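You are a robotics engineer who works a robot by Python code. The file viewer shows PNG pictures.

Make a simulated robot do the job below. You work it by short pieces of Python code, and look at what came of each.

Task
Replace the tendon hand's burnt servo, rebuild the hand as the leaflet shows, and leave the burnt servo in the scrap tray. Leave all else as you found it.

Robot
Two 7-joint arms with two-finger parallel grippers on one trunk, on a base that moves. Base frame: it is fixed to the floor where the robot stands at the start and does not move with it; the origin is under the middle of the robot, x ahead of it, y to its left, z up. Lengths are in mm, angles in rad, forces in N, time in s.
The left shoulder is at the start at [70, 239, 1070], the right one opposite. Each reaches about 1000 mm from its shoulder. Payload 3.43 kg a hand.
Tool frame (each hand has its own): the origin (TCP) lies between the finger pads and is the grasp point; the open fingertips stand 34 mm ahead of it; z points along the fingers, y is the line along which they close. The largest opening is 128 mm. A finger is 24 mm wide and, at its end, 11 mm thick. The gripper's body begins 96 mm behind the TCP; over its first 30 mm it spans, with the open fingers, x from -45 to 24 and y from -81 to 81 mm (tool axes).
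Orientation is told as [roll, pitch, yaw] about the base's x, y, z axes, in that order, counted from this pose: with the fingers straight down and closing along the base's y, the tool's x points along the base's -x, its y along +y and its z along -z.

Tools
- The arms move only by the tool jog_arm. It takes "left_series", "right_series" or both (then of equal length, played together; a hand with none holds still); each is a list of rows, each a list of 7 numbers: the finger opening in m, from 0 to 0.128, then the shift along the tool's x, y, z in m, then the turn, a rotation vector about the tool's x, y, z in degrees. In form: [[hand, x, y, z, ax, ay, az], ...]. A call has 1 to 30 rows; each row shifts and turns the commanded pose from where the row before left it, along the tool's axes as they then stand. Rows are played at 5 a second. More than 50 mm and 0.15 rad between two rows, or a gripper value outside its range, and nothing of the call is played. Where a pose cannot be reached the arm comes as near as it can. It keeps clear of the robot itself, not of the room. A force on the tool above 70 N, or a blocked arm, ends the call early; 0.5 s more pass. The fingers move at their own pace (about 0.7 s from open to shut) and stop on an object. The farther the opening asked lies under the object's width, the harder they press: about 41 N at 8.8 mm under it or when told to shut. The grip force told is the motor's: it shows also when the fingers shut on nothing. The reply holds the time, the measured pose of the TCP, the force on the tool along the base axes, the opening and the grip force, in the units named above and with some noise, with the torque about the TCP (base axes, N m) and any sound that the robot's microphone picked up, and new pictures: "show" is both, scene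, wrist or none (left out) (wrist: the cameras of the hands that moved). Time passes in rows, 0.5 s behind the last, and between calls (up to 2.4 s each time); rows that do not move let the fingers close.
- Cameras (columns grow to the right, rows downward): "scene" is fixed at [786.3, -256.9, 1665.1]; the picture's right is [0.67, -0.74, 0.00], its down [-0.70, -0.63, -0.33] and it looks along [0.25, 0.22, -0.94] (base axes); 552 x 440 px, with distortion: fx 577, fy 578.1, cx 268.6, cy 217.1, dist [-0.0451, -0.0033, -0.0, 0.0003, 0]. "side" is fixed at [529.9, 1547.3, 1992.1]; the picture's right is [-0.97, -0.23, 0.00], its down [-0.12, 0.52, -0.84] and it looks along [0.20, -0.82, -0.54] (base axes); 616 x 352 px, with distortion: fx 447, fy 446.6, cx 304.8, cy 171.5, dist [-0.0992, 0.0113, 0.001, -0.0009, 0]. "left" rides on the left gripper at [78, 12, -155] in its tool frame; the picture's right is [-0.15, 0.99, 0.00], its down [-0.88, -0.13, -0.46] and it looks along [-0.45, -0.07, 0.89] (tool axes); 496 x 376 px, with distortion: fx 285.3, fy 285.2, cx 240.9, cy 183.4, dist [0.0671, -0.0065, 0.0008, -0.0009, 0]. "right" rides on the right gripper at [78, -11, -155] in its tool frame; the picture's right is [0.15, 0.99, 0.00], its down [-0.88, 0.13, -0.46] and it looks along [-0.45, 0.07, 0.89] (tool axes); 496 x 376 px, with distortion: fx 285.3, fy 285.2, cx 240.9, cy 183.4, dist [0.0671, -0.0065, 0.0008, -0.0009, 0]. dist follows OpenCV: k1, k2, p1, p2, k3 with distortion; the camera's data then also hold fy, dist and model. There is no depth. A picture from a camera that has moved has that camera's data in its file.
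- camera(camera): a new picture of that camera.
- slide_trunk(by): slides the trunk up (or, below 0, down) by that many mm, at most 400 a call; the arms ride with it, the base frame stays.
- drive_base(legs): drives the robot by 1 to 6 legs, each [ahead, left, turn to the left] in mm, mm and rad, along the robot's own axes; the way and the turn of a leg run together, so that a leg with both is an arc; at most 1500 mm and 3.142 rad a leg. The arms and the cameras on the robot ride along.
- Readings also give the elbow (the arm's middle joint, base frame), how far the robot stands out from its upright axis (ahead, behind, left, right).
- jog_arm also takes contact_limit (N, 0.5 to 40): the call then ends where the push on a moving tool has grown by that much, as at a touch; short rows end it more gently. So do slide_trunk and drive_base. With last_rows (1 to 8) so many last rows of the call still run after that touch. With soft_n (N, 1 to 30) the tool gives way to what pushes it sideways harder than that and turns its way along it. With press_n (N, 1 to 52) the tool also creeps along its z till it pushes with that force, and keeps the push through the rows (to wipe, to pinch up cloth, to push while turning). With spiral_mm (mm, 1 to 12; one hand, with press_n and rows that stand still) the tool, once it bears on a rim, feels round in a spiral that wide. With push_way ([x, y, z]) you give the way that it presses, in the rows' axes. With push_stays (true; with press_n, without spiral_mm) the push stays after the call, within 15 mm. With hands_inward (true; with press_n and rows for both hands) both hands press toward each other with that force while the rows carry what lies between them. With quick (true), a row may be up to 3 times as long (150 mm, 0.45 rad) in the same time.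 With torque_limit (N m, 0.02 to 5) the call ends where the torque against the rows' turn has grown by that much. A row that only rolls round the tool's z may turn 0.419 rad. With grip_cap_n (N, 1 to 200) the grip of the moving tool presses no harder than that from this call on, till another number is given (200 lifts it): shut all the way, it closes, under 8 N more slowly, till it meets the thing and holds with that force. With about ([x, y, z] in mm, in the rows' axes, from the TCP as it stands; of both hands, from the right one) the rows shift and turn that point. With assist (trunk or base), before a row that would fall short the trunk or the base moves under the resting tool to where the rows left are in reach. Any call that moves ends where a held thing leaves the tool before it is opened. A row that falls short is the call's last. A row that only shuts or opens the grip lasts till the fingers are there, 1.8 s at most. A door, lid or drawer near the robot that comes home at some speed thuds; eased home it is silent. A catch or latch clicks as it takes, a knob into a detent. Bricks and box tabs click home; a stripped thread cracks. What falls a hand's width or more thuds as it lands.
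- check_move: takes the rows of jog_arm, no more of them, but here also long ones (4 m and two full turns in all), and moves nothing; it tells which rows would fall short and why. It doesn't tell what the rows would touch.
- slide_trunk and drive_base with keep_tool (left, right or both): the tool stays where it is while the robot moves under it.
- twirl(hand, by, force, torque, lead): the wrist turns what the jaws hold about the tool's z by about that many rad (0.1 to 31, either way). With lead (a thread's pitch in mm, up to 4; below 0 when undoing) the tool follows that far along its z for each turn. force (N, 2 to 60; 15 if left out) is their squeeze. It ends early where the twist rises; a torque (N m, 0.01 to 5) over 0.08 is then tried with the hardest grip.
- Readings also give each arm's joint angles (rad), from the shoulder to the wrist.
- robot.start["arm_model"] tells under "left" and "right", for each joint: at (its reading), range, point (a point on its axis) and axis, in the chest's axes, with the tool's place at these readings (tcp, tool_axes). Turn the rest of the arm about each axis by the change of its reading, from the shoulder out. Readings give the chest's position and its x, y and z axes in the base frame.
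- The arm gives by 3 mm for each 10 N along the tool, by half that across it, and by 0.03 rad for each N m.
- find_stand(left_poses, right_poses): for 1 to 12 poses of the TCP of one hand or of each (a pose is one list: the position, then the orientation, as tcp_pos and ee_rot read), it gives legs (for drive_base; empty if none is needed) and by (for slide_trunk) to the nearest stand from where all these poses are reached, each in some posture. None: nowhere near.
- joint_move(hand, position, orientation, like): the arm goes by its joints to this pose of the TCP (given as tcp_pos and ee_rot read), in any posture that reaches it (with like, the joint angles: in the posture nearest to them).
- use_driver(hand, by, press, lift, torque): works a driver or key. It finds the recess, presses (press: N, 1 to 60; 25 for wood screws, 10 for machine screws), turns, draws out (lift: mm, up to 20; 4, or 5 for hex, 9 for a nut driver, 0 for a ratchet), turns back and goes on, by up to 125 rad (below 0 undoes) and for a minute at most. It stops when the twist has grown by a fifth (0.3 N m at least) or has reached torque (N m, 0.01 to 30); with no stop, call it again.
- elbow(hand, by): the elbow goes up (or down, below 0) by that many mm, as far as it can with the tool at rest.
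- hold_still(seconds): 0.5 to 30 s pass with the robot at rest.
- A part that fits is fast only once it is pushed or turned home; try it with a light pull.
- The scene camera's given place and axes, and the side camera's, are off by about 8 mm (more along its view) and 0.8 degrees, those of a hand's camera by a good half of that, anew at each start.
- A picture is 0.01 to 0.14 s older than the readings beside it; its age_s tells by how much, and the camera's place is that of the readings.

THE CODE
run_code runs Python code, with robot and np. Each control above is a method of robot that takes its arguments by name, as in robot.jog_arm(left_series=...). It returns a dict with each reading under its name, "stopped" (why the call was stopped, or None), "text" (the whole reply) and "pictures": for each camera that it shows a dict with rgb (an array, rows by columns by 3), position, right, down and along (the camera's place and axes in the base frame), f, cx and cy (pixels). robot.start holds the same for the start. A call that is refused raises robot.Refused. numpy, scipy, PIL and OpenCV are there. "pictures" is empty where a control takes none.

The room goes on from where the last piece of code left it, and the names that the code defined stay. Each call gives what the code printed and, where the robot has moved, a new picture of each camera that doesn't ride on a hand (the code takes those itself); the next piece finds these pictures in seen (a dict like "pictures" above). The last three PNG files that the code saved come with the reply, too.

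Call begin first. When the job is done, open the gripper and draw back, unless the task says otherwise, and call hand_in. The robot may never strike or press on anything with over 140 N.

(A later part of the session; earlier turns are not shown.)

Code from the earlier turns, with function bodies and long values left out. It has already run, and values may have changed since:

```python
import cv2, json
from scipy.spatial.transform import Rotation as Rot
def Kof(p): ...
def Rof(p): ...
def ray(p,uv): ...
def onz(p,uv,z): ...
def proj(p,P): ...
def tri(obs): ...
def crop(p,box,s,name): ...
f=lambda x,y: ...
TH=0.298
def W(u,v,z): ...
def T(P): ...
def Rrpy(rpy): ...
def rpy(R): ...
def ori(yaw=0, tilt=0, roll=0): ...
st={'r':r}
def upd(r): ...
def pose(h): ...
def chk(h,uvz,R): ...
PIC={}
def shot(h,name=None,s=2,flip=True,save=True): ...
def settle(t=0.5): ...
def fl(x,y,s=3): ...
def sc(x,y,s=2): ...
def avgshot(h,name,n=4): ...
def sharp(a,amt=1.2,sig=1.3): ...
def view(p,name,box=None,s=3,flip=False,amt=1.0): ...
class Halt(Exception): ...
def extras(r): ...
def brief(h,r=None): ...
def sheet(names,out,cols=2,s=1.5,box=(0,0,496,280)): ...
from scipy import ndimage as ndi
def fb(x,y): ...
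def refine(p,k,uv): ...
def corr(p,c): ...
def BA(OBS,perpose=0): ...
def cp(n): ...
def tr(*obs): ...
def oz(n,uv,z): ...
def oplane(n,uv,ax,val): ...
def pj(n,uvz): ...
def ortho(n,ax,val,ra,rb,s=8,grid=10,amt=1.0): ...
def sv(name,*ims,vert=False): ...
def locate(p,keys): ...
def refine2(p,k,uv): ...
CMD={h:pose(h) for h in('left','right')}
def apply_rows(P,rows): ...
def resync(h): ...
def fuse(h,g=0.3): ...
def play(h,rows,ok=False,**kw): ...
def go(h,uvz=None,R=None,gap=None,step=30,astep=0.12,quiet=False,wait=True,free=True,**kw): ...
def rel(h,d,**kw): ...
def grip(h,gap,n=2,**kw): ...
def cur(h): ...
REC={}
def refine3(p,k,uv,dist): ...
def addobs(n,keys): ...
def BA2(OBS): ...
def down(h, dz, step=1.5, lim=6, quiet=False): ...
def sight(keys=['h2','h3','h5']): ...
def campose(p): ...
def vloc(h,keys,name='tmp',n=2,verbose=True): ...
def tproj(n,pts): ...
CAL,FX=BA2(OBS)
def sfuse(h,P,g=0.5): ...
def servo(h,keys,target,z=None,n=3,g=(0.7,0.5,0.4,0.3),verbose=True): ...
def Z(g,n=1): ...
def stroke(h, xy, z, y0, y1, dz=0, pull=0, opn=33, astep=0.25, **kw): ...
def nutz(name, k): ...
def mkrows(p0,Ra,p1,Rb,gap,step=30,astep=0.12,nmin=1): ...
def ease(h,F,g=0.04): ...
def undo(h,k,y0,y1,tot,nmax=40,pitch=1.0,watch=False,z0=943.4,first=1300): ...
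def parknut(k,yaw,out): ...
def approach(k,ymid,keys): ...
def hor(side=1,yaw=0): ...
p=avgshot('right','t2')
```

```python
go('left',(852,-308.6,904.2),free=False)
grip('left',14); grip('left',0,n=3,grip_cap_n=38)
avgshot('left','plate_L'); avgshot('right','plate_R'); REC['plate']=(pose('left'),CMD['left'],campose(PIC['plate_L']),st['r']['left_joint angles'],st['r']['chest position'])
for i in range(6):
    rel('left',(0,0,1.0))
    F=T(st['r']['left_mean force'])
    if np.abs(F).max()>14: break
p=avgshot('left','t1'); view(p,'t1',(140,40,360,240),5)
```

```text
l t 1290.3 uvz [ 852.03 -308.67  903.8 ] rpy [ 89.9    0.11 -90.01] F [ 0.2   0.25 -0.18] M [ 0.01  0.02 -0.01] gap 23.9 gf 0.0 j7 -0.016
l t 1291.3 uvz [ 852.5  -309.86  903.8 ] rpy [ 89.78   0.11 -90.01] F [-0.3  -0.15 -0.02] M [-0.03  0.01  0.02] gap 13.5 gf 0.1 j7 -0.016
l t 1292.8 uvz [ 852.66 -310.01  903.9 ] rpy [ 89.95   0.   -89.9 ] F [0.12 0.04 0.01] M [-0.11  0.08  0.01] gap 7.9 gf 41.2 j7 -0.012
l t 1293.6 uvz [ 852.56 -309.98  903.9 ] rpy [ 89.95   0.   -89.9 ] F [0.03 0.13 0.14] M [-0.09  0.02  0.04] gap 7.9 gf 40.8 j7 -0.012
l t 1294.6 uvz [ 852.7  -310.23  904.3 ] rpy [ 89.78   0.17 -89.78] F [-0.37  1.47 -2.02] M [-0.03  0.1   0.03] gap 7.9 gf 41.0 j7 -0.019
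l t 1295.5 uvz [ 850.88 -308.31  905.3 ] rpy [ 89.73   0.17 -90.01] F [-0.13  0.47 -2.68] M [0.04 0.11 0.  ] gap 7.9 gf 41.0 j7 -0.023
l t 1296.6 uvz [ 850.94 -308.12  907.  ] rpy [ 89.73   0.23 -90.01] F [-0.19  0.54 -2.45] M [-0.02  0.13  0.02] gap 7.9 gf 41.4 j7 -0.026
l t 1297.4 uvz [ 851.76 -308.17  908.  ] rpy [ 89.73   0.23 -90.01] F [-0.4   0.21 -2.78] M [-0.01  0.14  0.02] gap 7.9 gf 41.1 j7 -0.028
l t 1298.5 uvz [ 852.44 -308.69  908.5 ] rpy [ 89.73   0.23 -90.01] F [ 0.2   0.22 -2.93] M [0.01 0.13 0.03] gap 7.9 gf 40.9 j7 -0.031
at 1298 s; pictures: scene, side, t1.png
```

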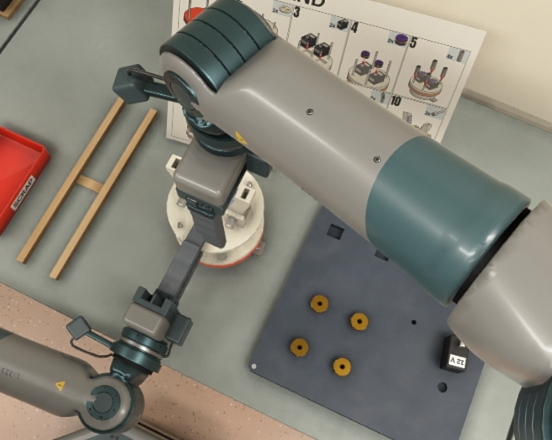

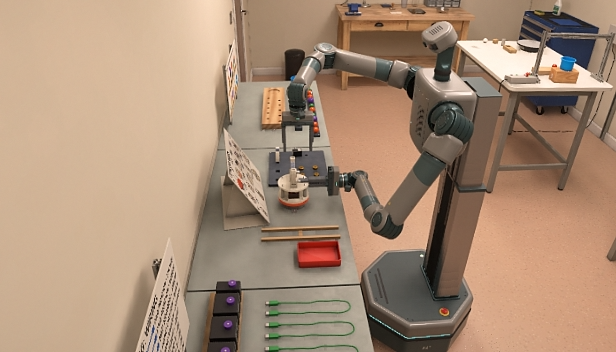

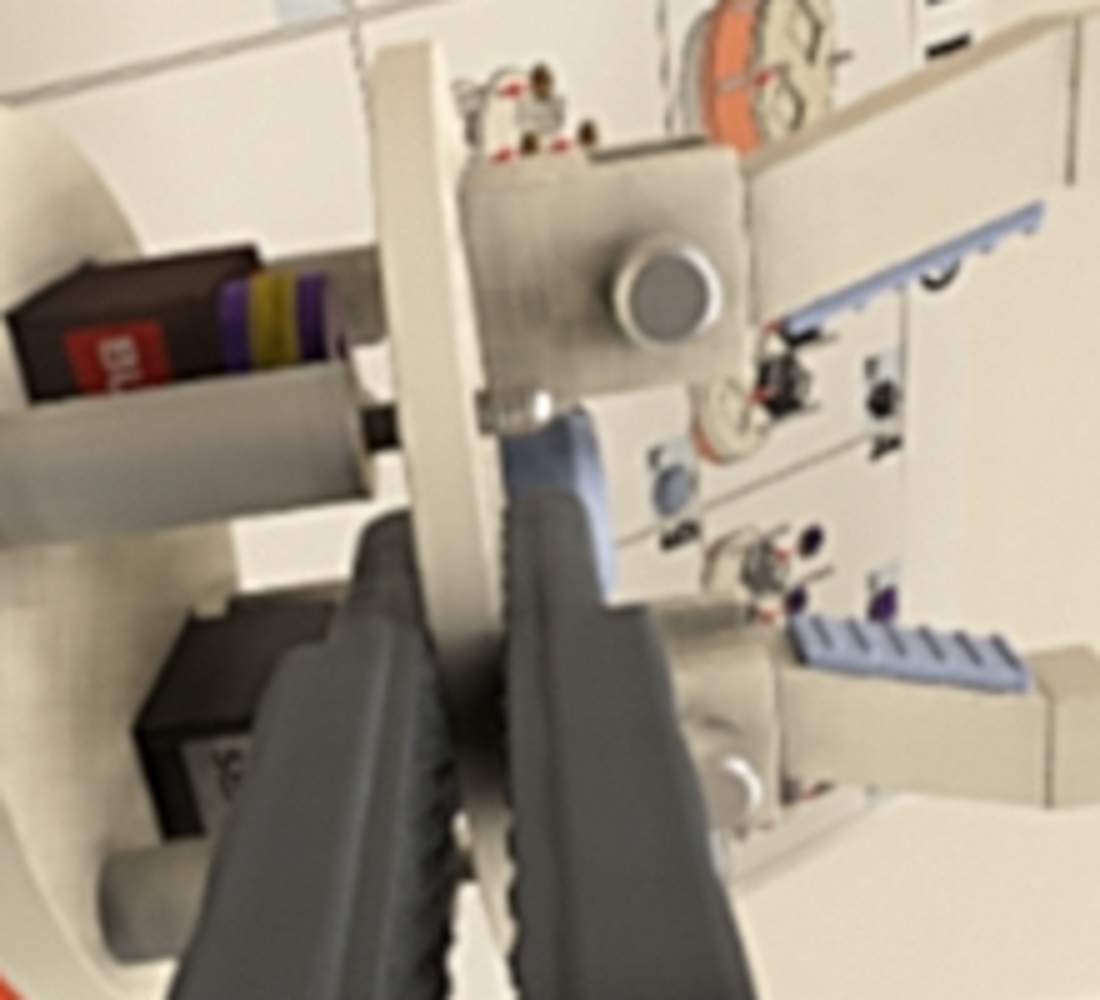

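```python
LIFT=[]
for i in range(10):
    rel('left',(0,0,2.0))
    F=T(st['r']['left_mean force'])
    if np.abs(F).max()>10: raise Halt()
    if i>=4: avgshot('left','plateL%d'%i); avgshot('right','plateR%d'%i); LIFT.append((i,cur('left'),T(pose('left')[0])))
view(PIC['plateL9'],'t1',(140,40,360,240),5); view(PIC['plateR9'],'t2',(160,0,400,180),5)
```

```text
l t 1299.6 uvz [ 853.11 -308.89  911.4 ] rpy [ 89.78   0.29 -89.84] F [-0.04  0.49 -2.73] M [-0.01  0.14 -0.02] gap 7.9 gf 40.4 j7 -0.038
l t 1300.6 uvz [ 851.3  -308.65  912.8 ] rpy [ 89.73   0.23 -89.95] F [ 0.02  0.09 -2.74] M [0.05 0.13 0.01] gap 7.9 gf 41.2 j7 -0.042
l t 1301.6 uvz [ 852.32 -309.07  914.1 ] rpy [ 89.73   0.23 -89.84] F [ 0.23  1.19 -3.35] M [-0.02  0.14  0.01] gap 7.9 gf 40.7 j7 -0.047
l t 1302.6 uvz [ 853.2  -308.92  917.  ] rpy [ 89.78   0.17 -89.95] F [-0.56 -0.47 -2.62] M [-0.01  0.12 -0.02] gap 7.9 gf 40.8 j7 -0.052
l t 1303.6 uvz [ 851.7  -309.72  919.2 ] rpy [ 89.78   0.17 -89.95] F [-0.46  0.65 -2.93] M [ 0.02  0.15 -0.03] gap 7.9 gf 40.9 j7 -0.056
l t 1304.6 uvz [ 852.17 -309.55  920.3 ] rpy [ 89.78   0.29 -89.95] F [ 0.12 -0.02 -2.43] M [0.02 0.1  0.01] gap 7.9 gf 40.6 j7 -0.061
l t 1305.7 uvz [ 851.55 -308.52  922.4 ] rpy [ 89.78   0.29 -89.95] F [ 0.35 -0.1  -2.5 ] M [0.02 0.14 0.  ] gap 7.9 gf 41.3 j7 -0.068
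l t 1306.7 uvz [ 850.75 -309.42  924.4 ] rpy [ 89.78   0.29 -89.95] F [-0.03 -0.09 -2.43] M [-0.02  0.15  0.  ] gap 7.9 gf 40.9 j7 -0.072
l t 1307.8 uvz [ 851.22 -309.57  927.  ] rpy [ 89.84   0.17 -89.95] F [ 0.11 -0.09 -2.73] M [0.   0.15 0.03] gap 7.9 gf 41.0 j7 -0.079
l t 1308.8 uvz [ 852.74 -309.41  930.2 ] rpy [ 89.84   0.17 -89.95] F [ 0.17 -0.15 -2.59] M [ 0.02  0.1  -0.02] gap 7.9 gf 41.4 j7 -0.084
at 1309 s; pictures: scene, side, t1.png, t2.png
```

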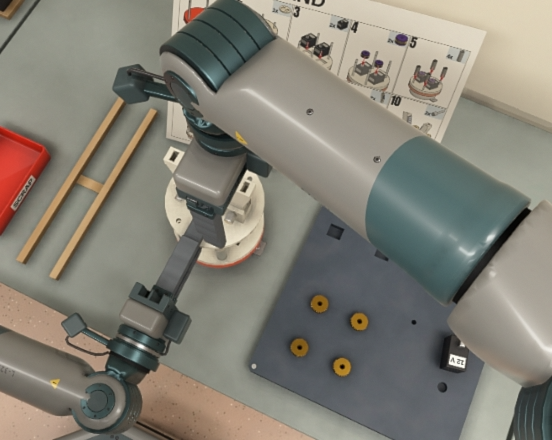

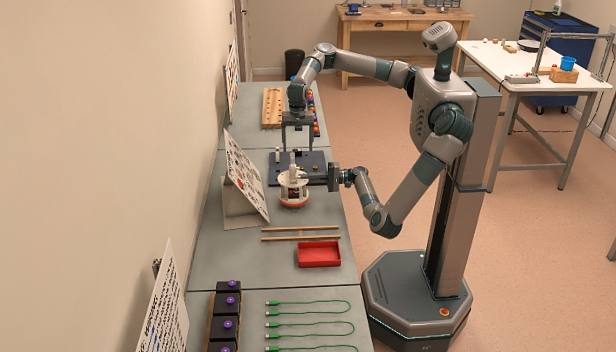

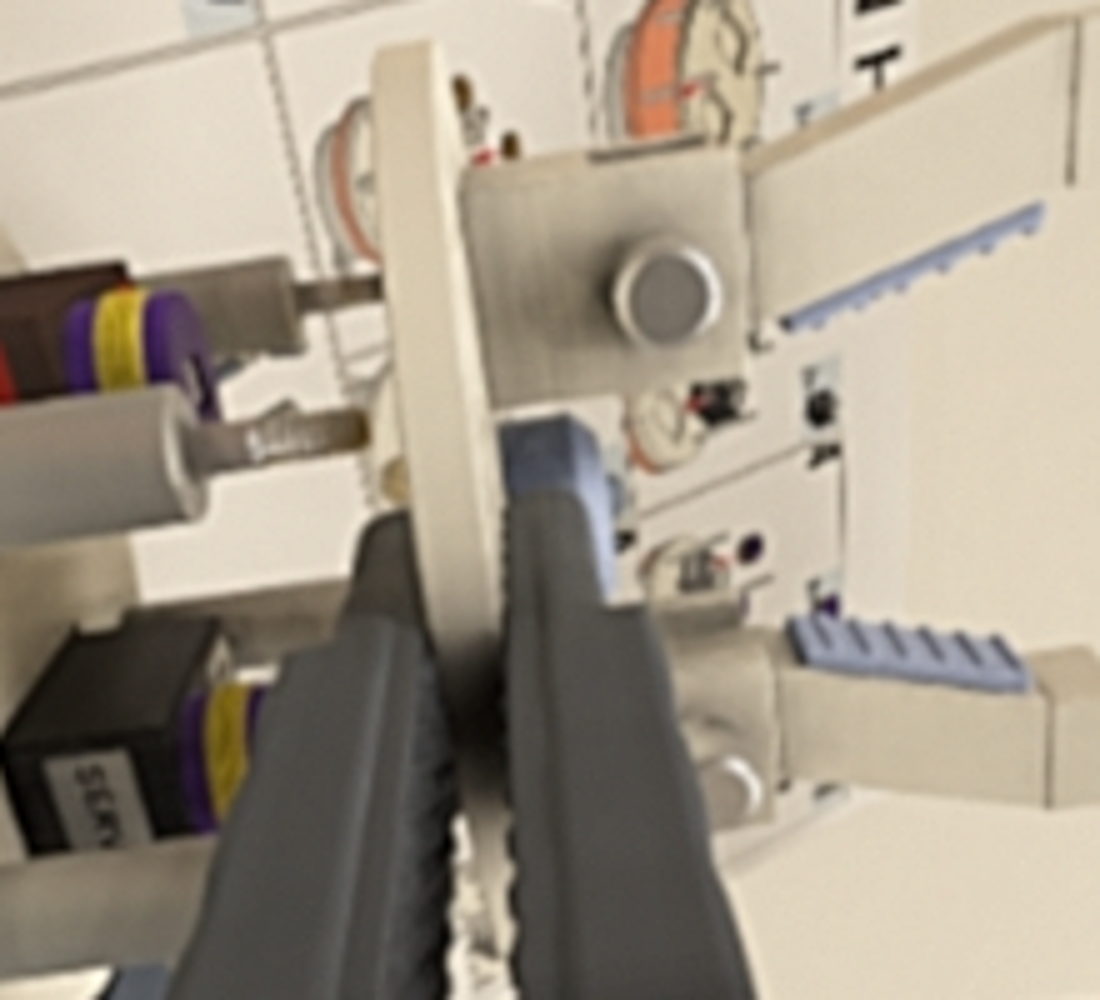

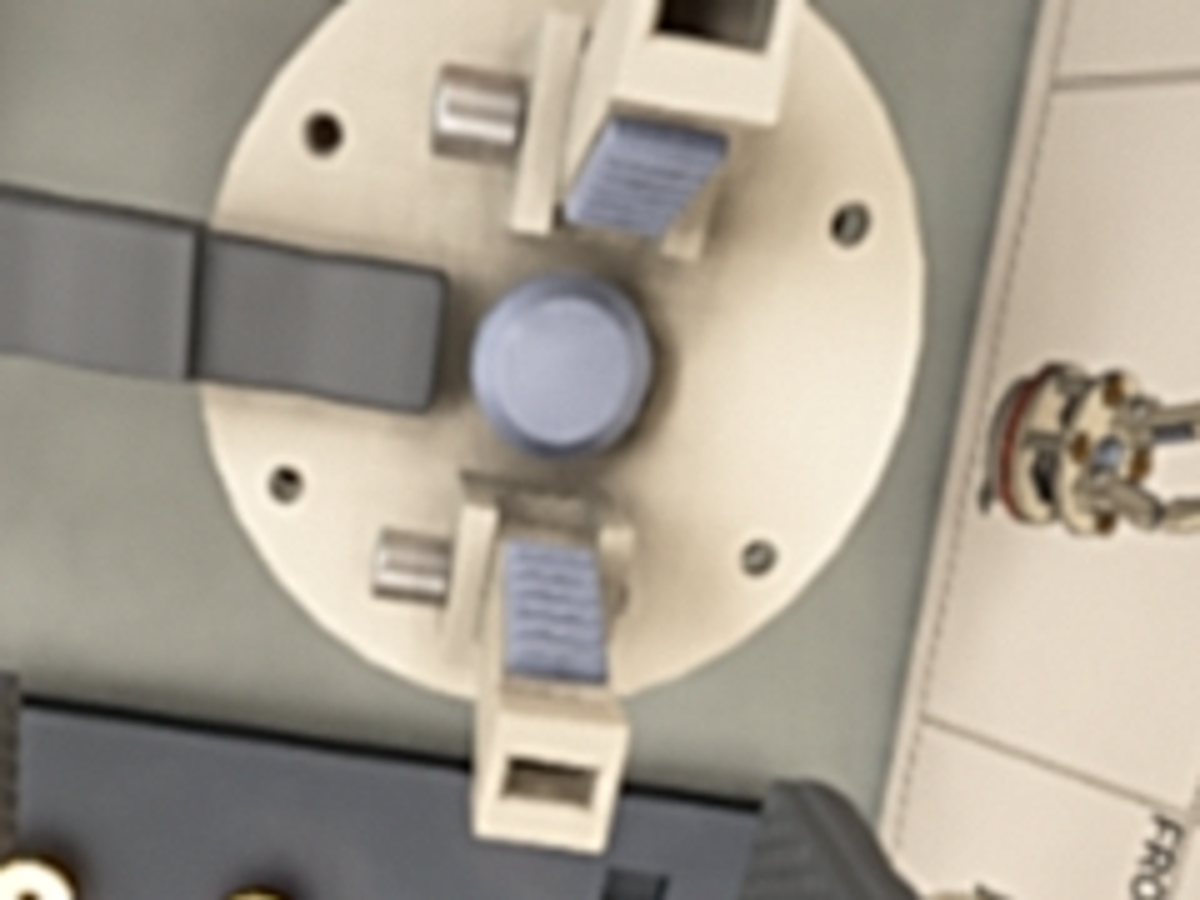

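```python
go('right',(885,-480,1110))
chk('left',(800,-50,960),hor(1))
go('left',(852,-308.6,965),step=10,free=False)
go('left',(800,-50,960),step=15,free=False)
print(st['r']['left_joint angles'],T(st['r']['left_elbow']))
go('right',(950,-308,1100),ori(0,0),gap=100)
go('right',(960,-300,1000))
p=avgshot('right','f1'); view(p,'f1',(130,0,370,200),5)
```

```text
r t 1310.8 uvz [ 885.34 -479.48 1108.6 ] rpy [ -0.06  -0.06 -89.9 ] F [ 0.21 -0.    0.01] M [ 0.03 -0.02  0.01] gap 100.4 gf 0.1 j7 -0.501
every row is in reach
l t 1313.3 uvz [ 852.11 -309.42  964.8 ] rpy [ 90.13   0.11 -90.07] F [ 0.36 -0.39 -2.7 ] M [-0.01  0.13  0.02] gap 7.9 gf 40.4 j7 -0.155
l t 1317.9 uvz [799.88 -49.64 960.8 ] rpy [ 90.13   0.06 -90.07] F [-0.22 -0.13 -2.23] M [0.05 0.1  0.01] gap 7.9 gf 41.3 j7 0.15
[0.499, 0.908, -1.45, 2.255, -1.005, -1.384, 0.15] [ 478.46  267.61 1035.8 ]
r t 1322.8 uvz [ 951.43 -308.23 1100.6 ] rpy [-0.17 -0.29 -0.11] F [-0.09 -0.08 -0.04] M [ 0.01 -0.    0.  ] gap 100.4 gf 0.0 j7 -2.053
r t 1324.7 uvz [ 961.3  -302.69 1000.1 ] rpy [-0.34 -0.17 -0.11] F [-0.26  0.18  0.2 ] M [-0.01 -0.02  0.01] gap 100.4 gf 0.0 j7 -2.072
at 1325 s; pictures: scene, side, f1.png
```

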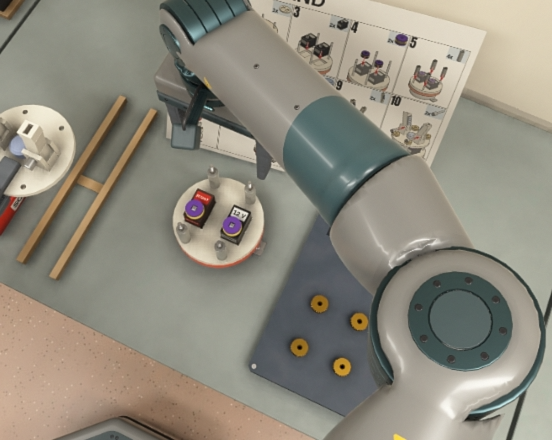

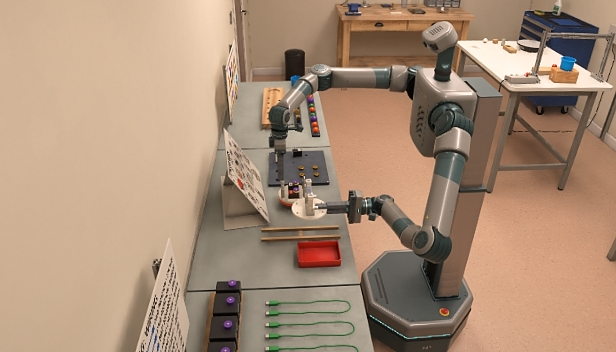

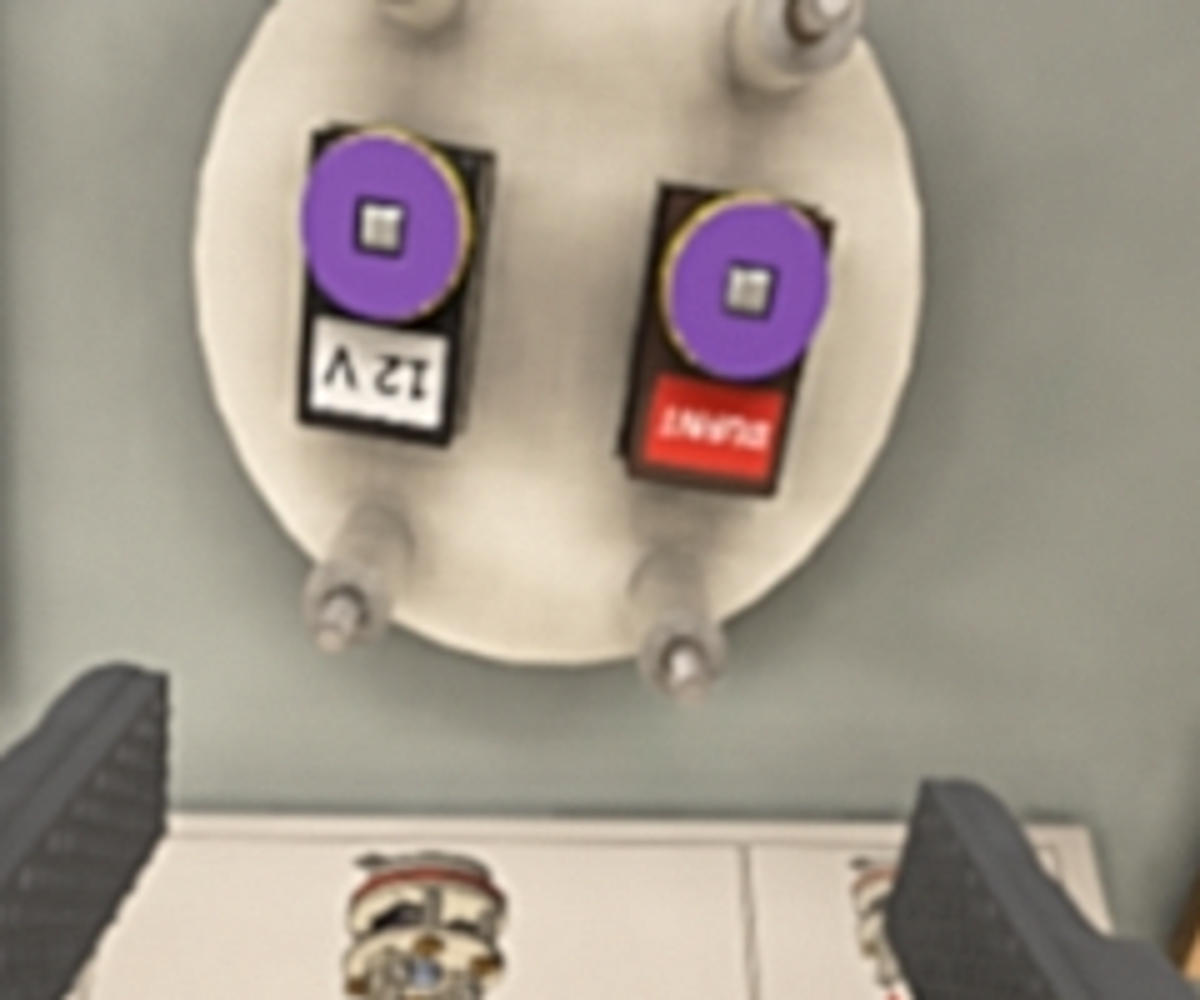

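```python
go('right',(900,-285,985),ori(0,0)); avgshot('right','f2')
go('right',(900,-305,985),ori(40,0)); avgshot('right','f3')
go('right',(900,-300,985),ori(-45,0)); avgshot('right','f4')
go('right',(905,-325,985),ori(-90,0)); avgshot('right','f5')
go('right',(880,-300,985),ori(-180,0),astep=0.14); avgshot('right','f6')
sheet(['f2','f3','f4','f5','f6','f1'],'sh',cols=3,s=2,box=(120,0,380,240))
```

```text
r t 1326.3 uvz [ 900.46 -286.2   983.7 ] rpy [-0.06 -0.11 -0.17] F [0.17 0.14 0.11] M [-0.01 -0.02  0.  ] gap 100.4 gf 0.0 j7 -1.876
r t 1328.5 uvz [ 899.3  -303.94  985.7 ] rpy [-0.06  0.23 39.71] F [ 0.16 -0.01 -0.22] M [-0.01  0.01 -0.01] gap 100.4 gf 0.0 j7 -2.583
r t 1332.2 uvz [ 898.99 -299.14  985.7 ] rpy [  0.17   0.   -44.98] F [ 0.17  0.23 -0.32] M [-0.01 -0.01  0.  ] gap 100.4 gf 0.0 j7 -1.096
r t 1334.5 uvz [ 904.81 -325.51  985.6 ] rpy [  0.06  -0.17 -89.95] F [-0.1  -0.25 -0.16] M [-0.   -0.04  0.  ] gap 100.4 gf 0.2 j7 -0.346
r t 1337.9 uvz [ 881.23 -298.39  984.6 ] rpy [   0.     -0.11 -179.74] F [ 0.18 -0.2   0.19] M [ 0.02  0.03 -0.04] gap 100.4 gf 0.1 j7 1.309
at 1338 s; pictures: scene, side, sh.png
```

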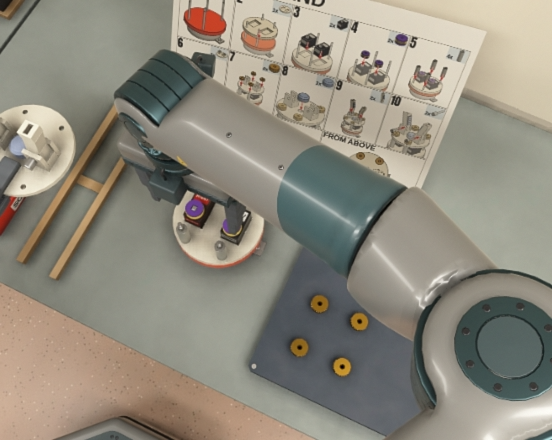

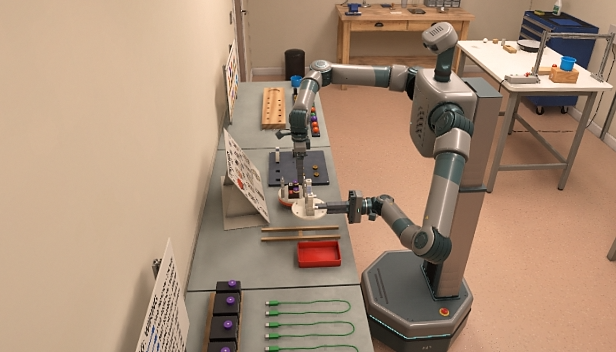

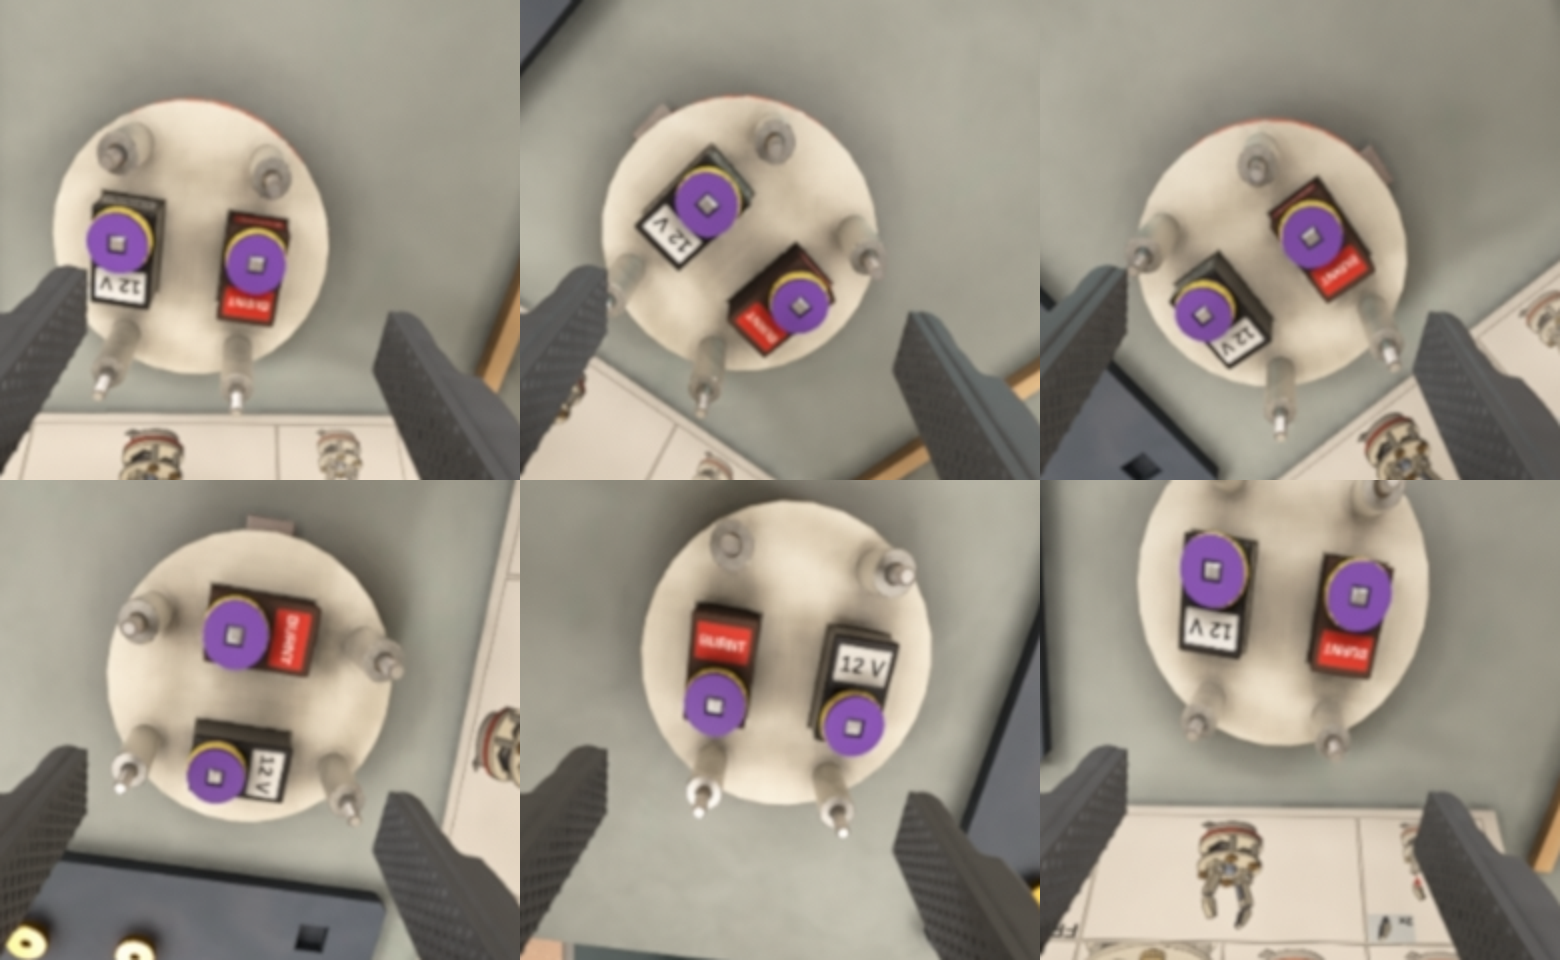

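```python
def spoolpx(p,uv,R=20):
    a=p['rgb'].astype(np.float32); s=4
    pa=cv2.warpAffine(a,np.array([[1/s,0,uv[0]-R],[0,1/s,uv[1]-R]]),(2*R*s+1,2*R*s+1),flags=cv2.INTER_CUBIC|cv2.WARP_INVERSE_MAP,borderMode=cv2.BORDER_REPLICATE)
    g=pa[...,2]-pa[...,1]; th=0.5*np.percentile(g,90); m=g>th; lab,n=ndi.label(m); l=np.bincount(lab[m]).argmax(); m=lab==l
    f=ndi.binary_fill_holes(m); hole=f&~m; lab,n=ndi.label(hole)
    if n==0: return None
    hole=lab==np.bincount(lab[hole]).argmax(); y,x=ndi.center_of_mass(hole)
    return (uv[0]-R+x/s,uv[1]-R+y/s)
SP={}
for k,v in(('qL',-279),('qR',-339)):
    o=[]
    for n in('f1','f2','f3','f4','f5','f6'):
        uv=spoolpx(PIC[n],tuple(pj(n,(897,v,896))[0]),22); o.append((n,uv))
    X,e=tr(*o); print(k,X,e); FX[k]=W(*X); SP[k]=X
_r3=refine3
def refine3(p,k,uv,dist):
    if k[0]=='q': return spoolpx(p,uv,int(15*285/dist)+2)
    return _r3(p,k,uv,dist)
sv('o1',ortho('f1',2,SP['qL'][2],(-255,-365),(940,875),8,grid=5),ortho('f6',2,SP['qL'][2],(-255,-365),(940,875),8,grid=5),vert=True)
sv('o2',ortho('f1',2,881,(-255,-365),(940,875),8,grid=5),ortho('f5',2,881,(-255,-365),(940,875),8,grid=5),vert=True)
```

```text
qL [ 897.09 -279.4   890.8 ] [1.17, 0.41, 1.27, 0.66, 1.33, 0.82]
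qR [ 896.78 -339.83  890.81] [1.13, 0.58, 1.27, 0.49, 1.13, 0.59]
at 1338 s; pictures: o1.png, o2.png
```

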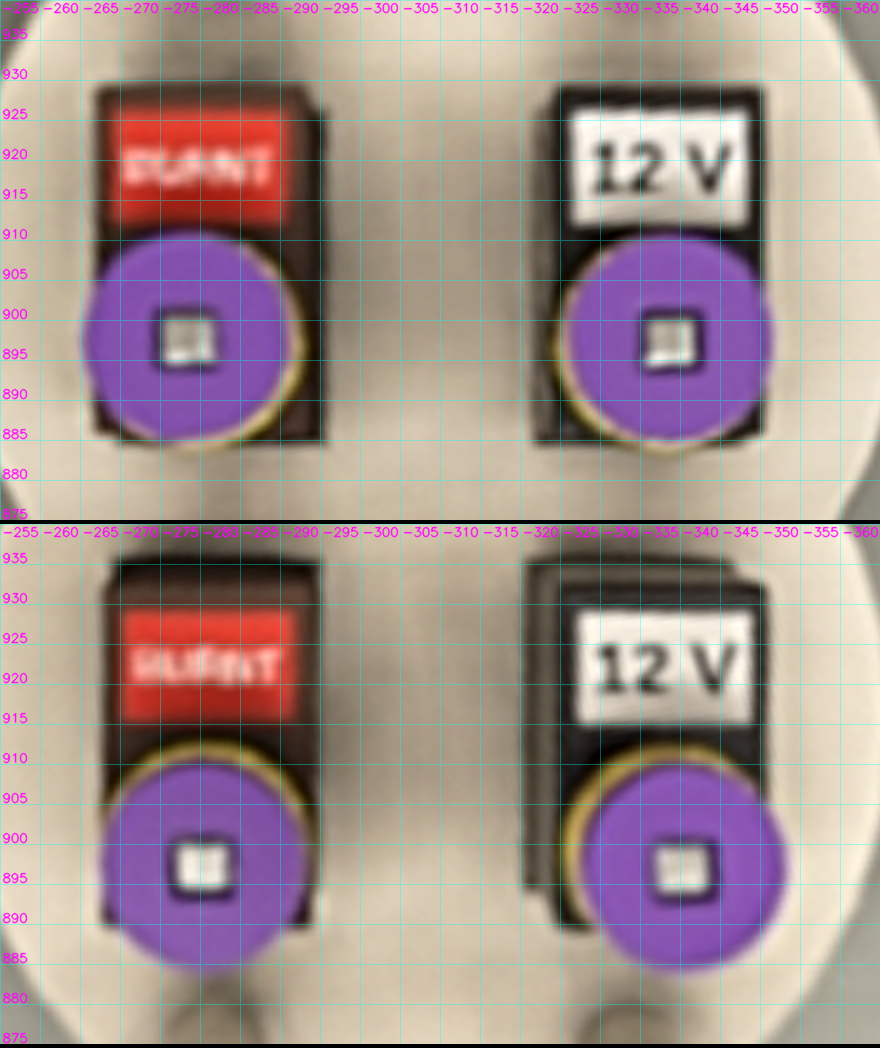

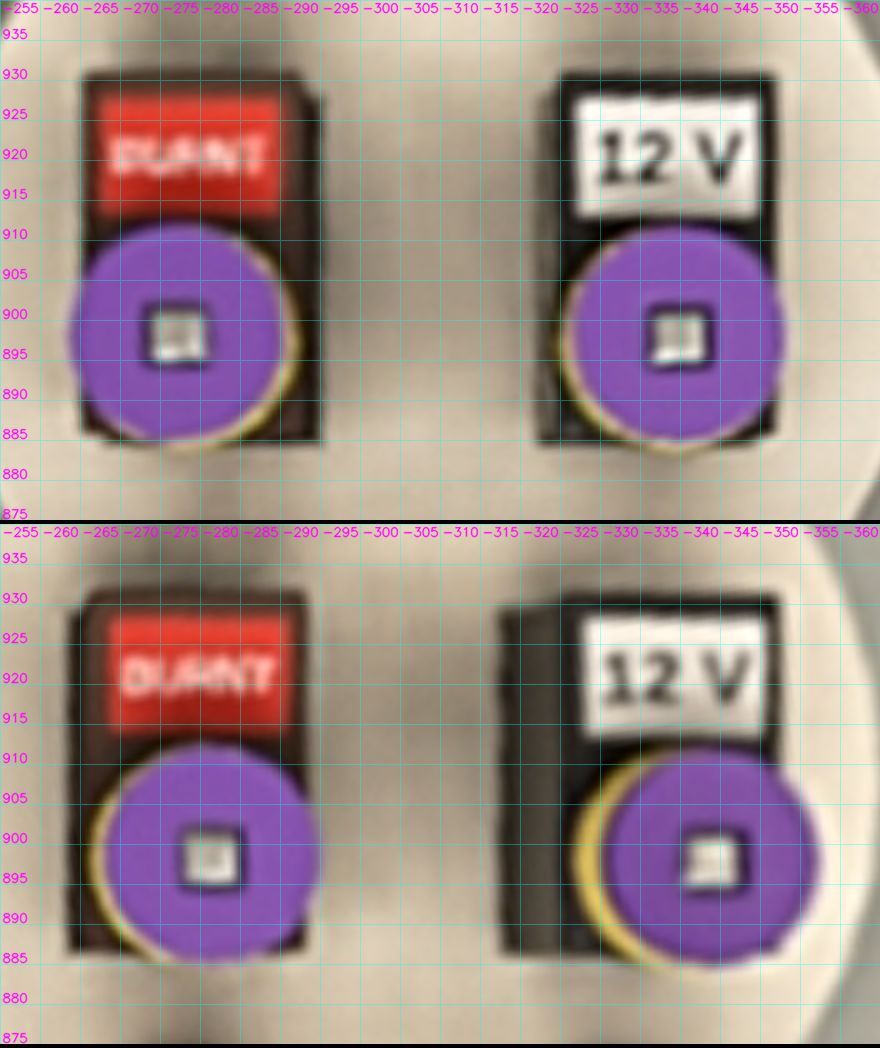

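```python
FX['qL']=W(897.0,-278.9,892.5); FX['qR']=W(896.8,-338.9,892.5)
go('right',(897,-278.9,985),ori(-0.2,0),gap=36,astep=0.14)
servo('right',['qL','qR'],(897,-278.9),n=2)
go('right',(897,-278.9,932),step=10,contact_limit=4,free=False)
servo('right',['qL','qR'],(897,-278.9),n=2,g=(.5,.4,.3,.3))
go('right',(897,-278.9,915.7),step=4,contact_limit=4,free=False)
vloc('right',['qL','qR'],'t2'); view(PIC['t2'],'t2',(120,80,340,260),5)
print(tproj('t2',[(0,0,915.7-892.5)]))
```

```text
r t 1343.7 uvz [ 897.76 -279.3   985.  ] rpy [-0.06 -0.17 -0.29] F [-0.03  0.1   0.  ] M [-0.01  0.   -0.03] gap 35.7 gf 0.1 j7 -1.857
   sight [ 896.38 -279.68  984.8 ] err [0.62 0.78]
   sight [ 896.86 -278.97  984.23] err [0.14 0.07]
r t 1348.7 uvz [ 897.34 -277.29  931.2 ] rpy [ 0.06 -0.23 -0.29] F [ 0.04 -0.01 -0.26] M [0.01 0.01 0.  ] gap 35.7 gf 0.0 j7 -1.864
   sight [ 896.25 -277.11  931.69] err [ 0.75 -1.79]
   sight [ 896.66 -278.7   933.56] err [ 0.34 -0.2 ]
r t 1352.7 uvz [ 897.63 -279.05  916.3 ] rpy [ 0.06 -0.23 -0.29] F [-0.4  -0.07 -0.3 ] M [-0.   -0.01  0.03] gap 35.7 gf 0.1 j7 -1.871
   qL [238.5 166.3] [-0.33  1.12]
   qR [145.6 153.8] [-0.25  1.07]
  by sight [ 897.37 -279.55  915.14] cmd [ 896.98 -278.92  915.66]
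[[237.57 166.39]]
at 1353 s; pictures: scene, side, t2.png
```

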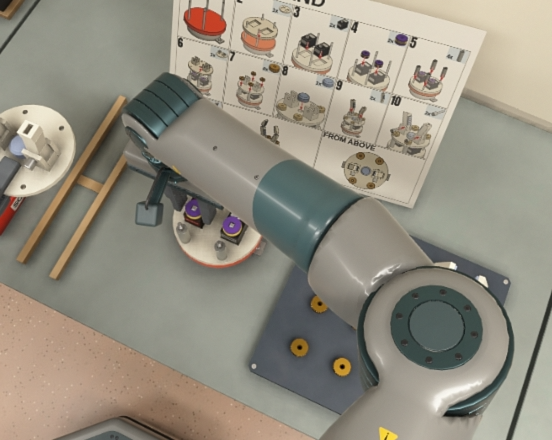

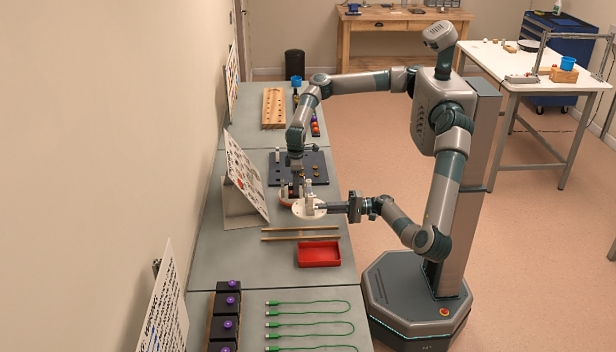

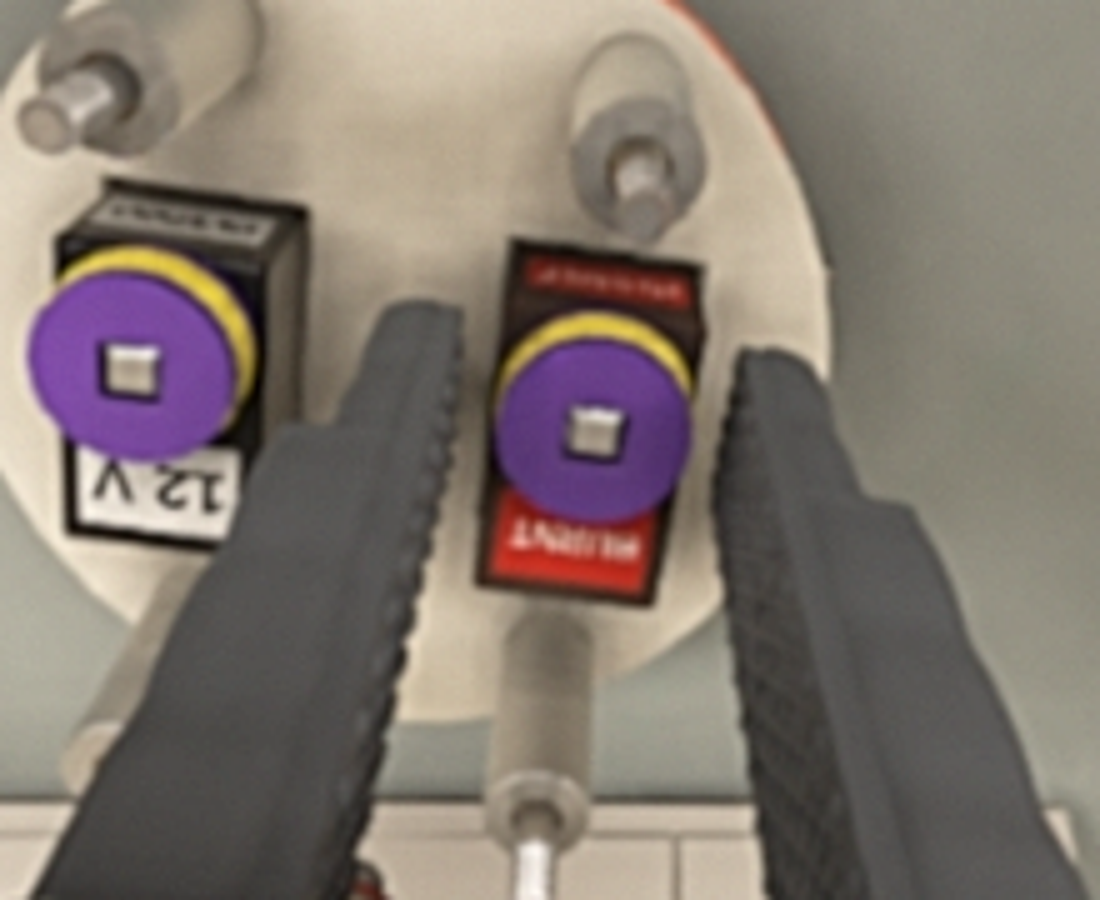

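```python
rel('right',(0,0.4,0.3))
grip('right',30); grip('right',0)
REC['spool']=vloc('right',['qL','qR'],'spool_in')
for i in range(9):
    rel('right',(0,0,1.5))
    F=T(st['r']['right_mean force'])
    if np.abs(F).max()>16: break
p=avgshot('right','t2'); view(PIC['t2'],'t2',(120,80,340,260),5)
```

```text
r t 1353.4 uvz [ 897.63 -279.05  916.3 ] rpy [ 0.06 -0.23 -0.29] F [-0.02 -0.06  0.  ] M [ 0.   -0.02  0.03] gap 35.7 gf 0.0 j7 -1.871
r t 1354.7 uvz [ 898.43 -279.51  916.4 ] rpy [ 0.06 -0.11 -0.29] F [0.04 0.11 0.19] M [0.03 0.01 0.04] gap 29.9 gf 0.1 j7 -1.873
r t 1356.2 uvz [ 898.46 -279.41  916.3 ] rpy [-0.11  0.   -0.29] F [-0.23 -0.48  0.12] M [-0.01 -0.04  0.  ] gap 24.7 gf 27.3 j7 -1.874
   qL [237.6 165.9] [-0.94  0.33]
   qR [144.4 153.1] [-0.85  0.53]
  by sight [ 897.56 -278.68  915.24] cmd [ 896.98 -278.52  915.96]
r t 1357.5 uvz [ 897.95 -279.04  917.8 ] rpy [-0.11  0.   -0.29] F [ 0.15  0.16 -0.22] M [-0.02  0.02  0.01] gap 24.7 gf 27.4 j7 -1.874
r t 1358.5 uvz [ 898.17 -279.32  919.1 ] rpy [-0.11  0.   -0.29] F [-0.16 -0.13  0.28] M [ 0.01 -0.    0.  ] gap 24.7 gf 26.1 j7 -1.874
r t 1359.6 uvz [ 897.66 -278.96  920.5 ] rpy [-0.11  0.   -0.29] F [0.1  0.27 0.1 ] M [-0.01  0.03  0.06] gap 24.7 gf 27.2 j7 -1.874
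r t 1360.7 uvz [ 899.19 -279.43  923.1 ] rpy [-0.11  0.   -0.29] F [0.04 0.01 0.02] M [ 0.    0.01 -0.01] gap 24.7 gf 26.6 j7 -1.876
r t 1361.7 uvz [ 897.12 -278.68  923.2 ] rpy [-0.11  0.   -0.29] F [-0.08 -0.01 -0.19] M [-0.01 -0.03 -0.03] gap 24.7 gf 27.0 j7 -1.873
r t 1362.7 uvz [ 898.65 -279.15  925.4 ] rpy [-0.11  0.   -0.29] F [-0.41  0.03 -0.19] M [-0.01  0.02  0.01] gap 24.7 gf 26.6 j7 -1.874
r t 1363.6 uvz [ 898.04 -279.07  926.3 ] rpy [-0.11  0.   -0.29] F [-0.02  0.04 -0.37] M [ 0.02 -0.03 -0.01] gap 24.7 gf 26.8 j7 -1.873
r t 1364.8 uvz [ 899.46 -277.52  928.7 ] rpy [-0.11  0.   -0.29] F [-0.36 -0.18  0.25] M [ 0.06 -0.01  0.02] gap 24.7 gf 27.1 j7 -1.873
r t 1366.1 uvz [ 898.21 -279.54  930.  ] rpy [-0.11  0.   -0.29] F [0.01 0.24 0.04] M [ 0.02 -0.02 -0.02] gap 24.7 gf 27.1 j7 -1.873
at 1366 s; pictures: scene, side, t2.png
```

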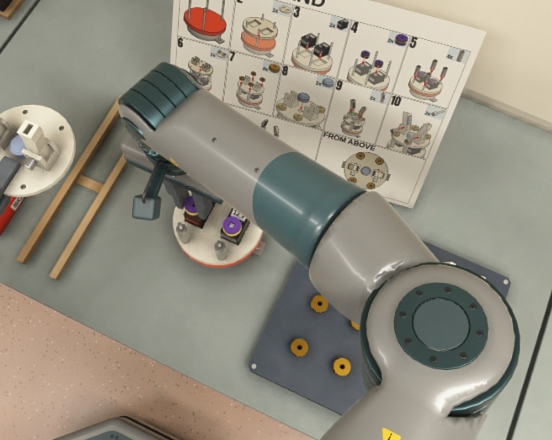

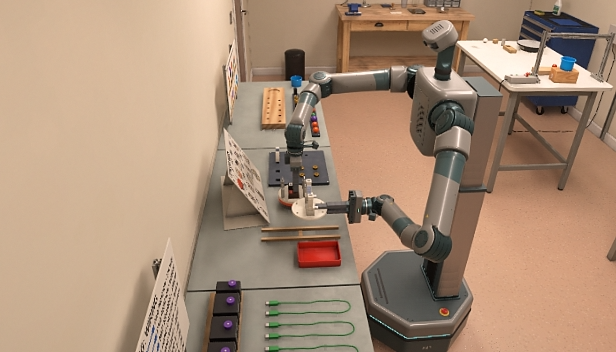

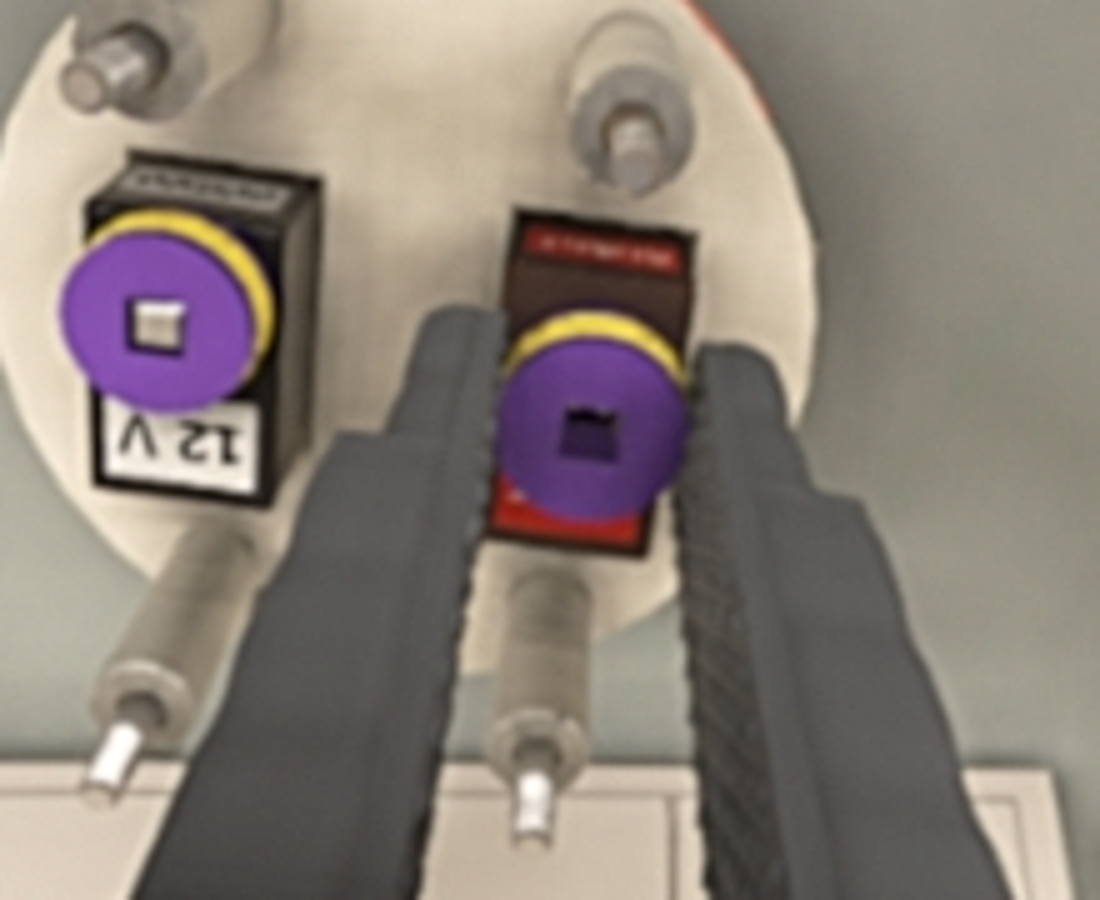

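```python
avgshot('right','spool_up')
go('right',(897,-278.9,990),step=15)
go('right',(925,-525,990))
go('right',(925,-525,858))
ok=down('right',10,step=1,lim=1.8,quiet=True); brief('right'); print(ok)
if ok: raise Halt()
avgshot('right','spool_mat')
grip('right',29); grip('right',37)
avgshot('right','spool_mat2')
rel('right',(0,0,40),free=True)
view(PIC['spool_mat2'],'t2',(120,80,340,260),4)
go('right',(925,-525,990))
go('right',(908.3,-278.8,990))
servo('right',['qR'],(908.3,-278.8),n=2)
go('right',(908.3,-278.8,930),step=10,contact_limit=4,free=False)
servo('right',['qR'],(908.3,-278.8),n=2,g=(.5,.4,.3,.3))
avgshot('right','t3'); view(PIC['t3'],'t3',(120,60,340,260),4)
sv('o1',ortho('t3',2,880.5,(-255,-365),(940,875),8,grid=5))
```

```text
r t 1368.3 uvz [ 898.38 -280.01  989.  ] rpy [-0.11  0.   -0.29] F [-0.07 -0.01 -0.42] M [ 0.01  0.01 -0.01] gap 24.7 gf 26.5 j7 -1.866
r t 1371.6 uvz [ 925.9 -525.2  989.5] rpy [-0.11  0.   -0.29] F [ 0.21 -0.1  -0.12] M [-0.03  0.02 -0.01] gap 24.7 gf 27.0 j7 -2.217
r t 1373.6 uvz [ 926.68 -523.35  858.6 ] rpy [-0.11  0.   -0.29] F [0.11 0.15 0.19] M [-0.02 -0.02  0.  ] gap 24.7 gf 27.2 j7 -2.239
r t 1380.7 uvz [ 924.74 -525.26  850.4 ] rpy [-0.11  0.   -0.29] F [-0.24  0.02  2.26] M [ 0.02 -0.01  0.03] gap 24.7 gf 26.9 j7 -2.243
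False
r t 1381.9 uvz [ 925.02 -525.35  850.4 ] rpy [-0.11  0.   -0.29] F [ 0.18  0.26 -0.03] M [-0.01  0.02 -0.01] gap 28.9 gf 0.1 j7 -2.243
r t 1383.2 uvz [ 925.47 -524.23  851.5 ] rpy [-0.11  0.11 -0.29] F [-0.   -0.28 -0.08] M [-0.    0.03  0.  ] gap 36.7 gf 0.1 j7 -2.244
r t 1384.6 uvz [ 925.11 -525.06  890.8 ] rpy [-0.11  0.11 -0.29] F [-0.08 -0.05  0.13] M [ 0.04  0.02 -0.03] gap 36.7 gf 0.1 j7 -2.229
r t 1386.4 uvz [ 925.61 -524.8   988.6 ] rpy [-0.11  0.11 -0.29] F [-0.11  0.17 -0.08] M [0.02 0.02 0.04] gap 36.7 gf 0.1 j7 -2.217
r t 1389.3 uvz [ 908.81 -278.09  992.6 ] rpy [-0.11  0.11 -0.29] F [-0.48 -0.29  0.12] M [0.   0.01 0.02] gap 36.7 gf 0.1 j7 -1.899
   sight [ 908.91 -277.49  991.6 ] err [-0.61 -1.31]
   sight [ 908.17 -280.38  991.66] err [0.13 1.58]
r t 1395.3 uvz [ 907.92 -280.96  931.  ] rpy [-0.11  0.11 -0.29] F [ 0.13 -0.23  0.17] M [-0.01 -0.05  0.01] gap 36.7 gf 0.1 j7 -1.906
   sight [ 908.22 -281.05  929.19] err [0.08 2.25]
   sight [ 907.53 -279.56  928.86] err [0.77 0.76]
at 1398 s; pictures: scene, side, t2.png, t3.png, o1.png
```

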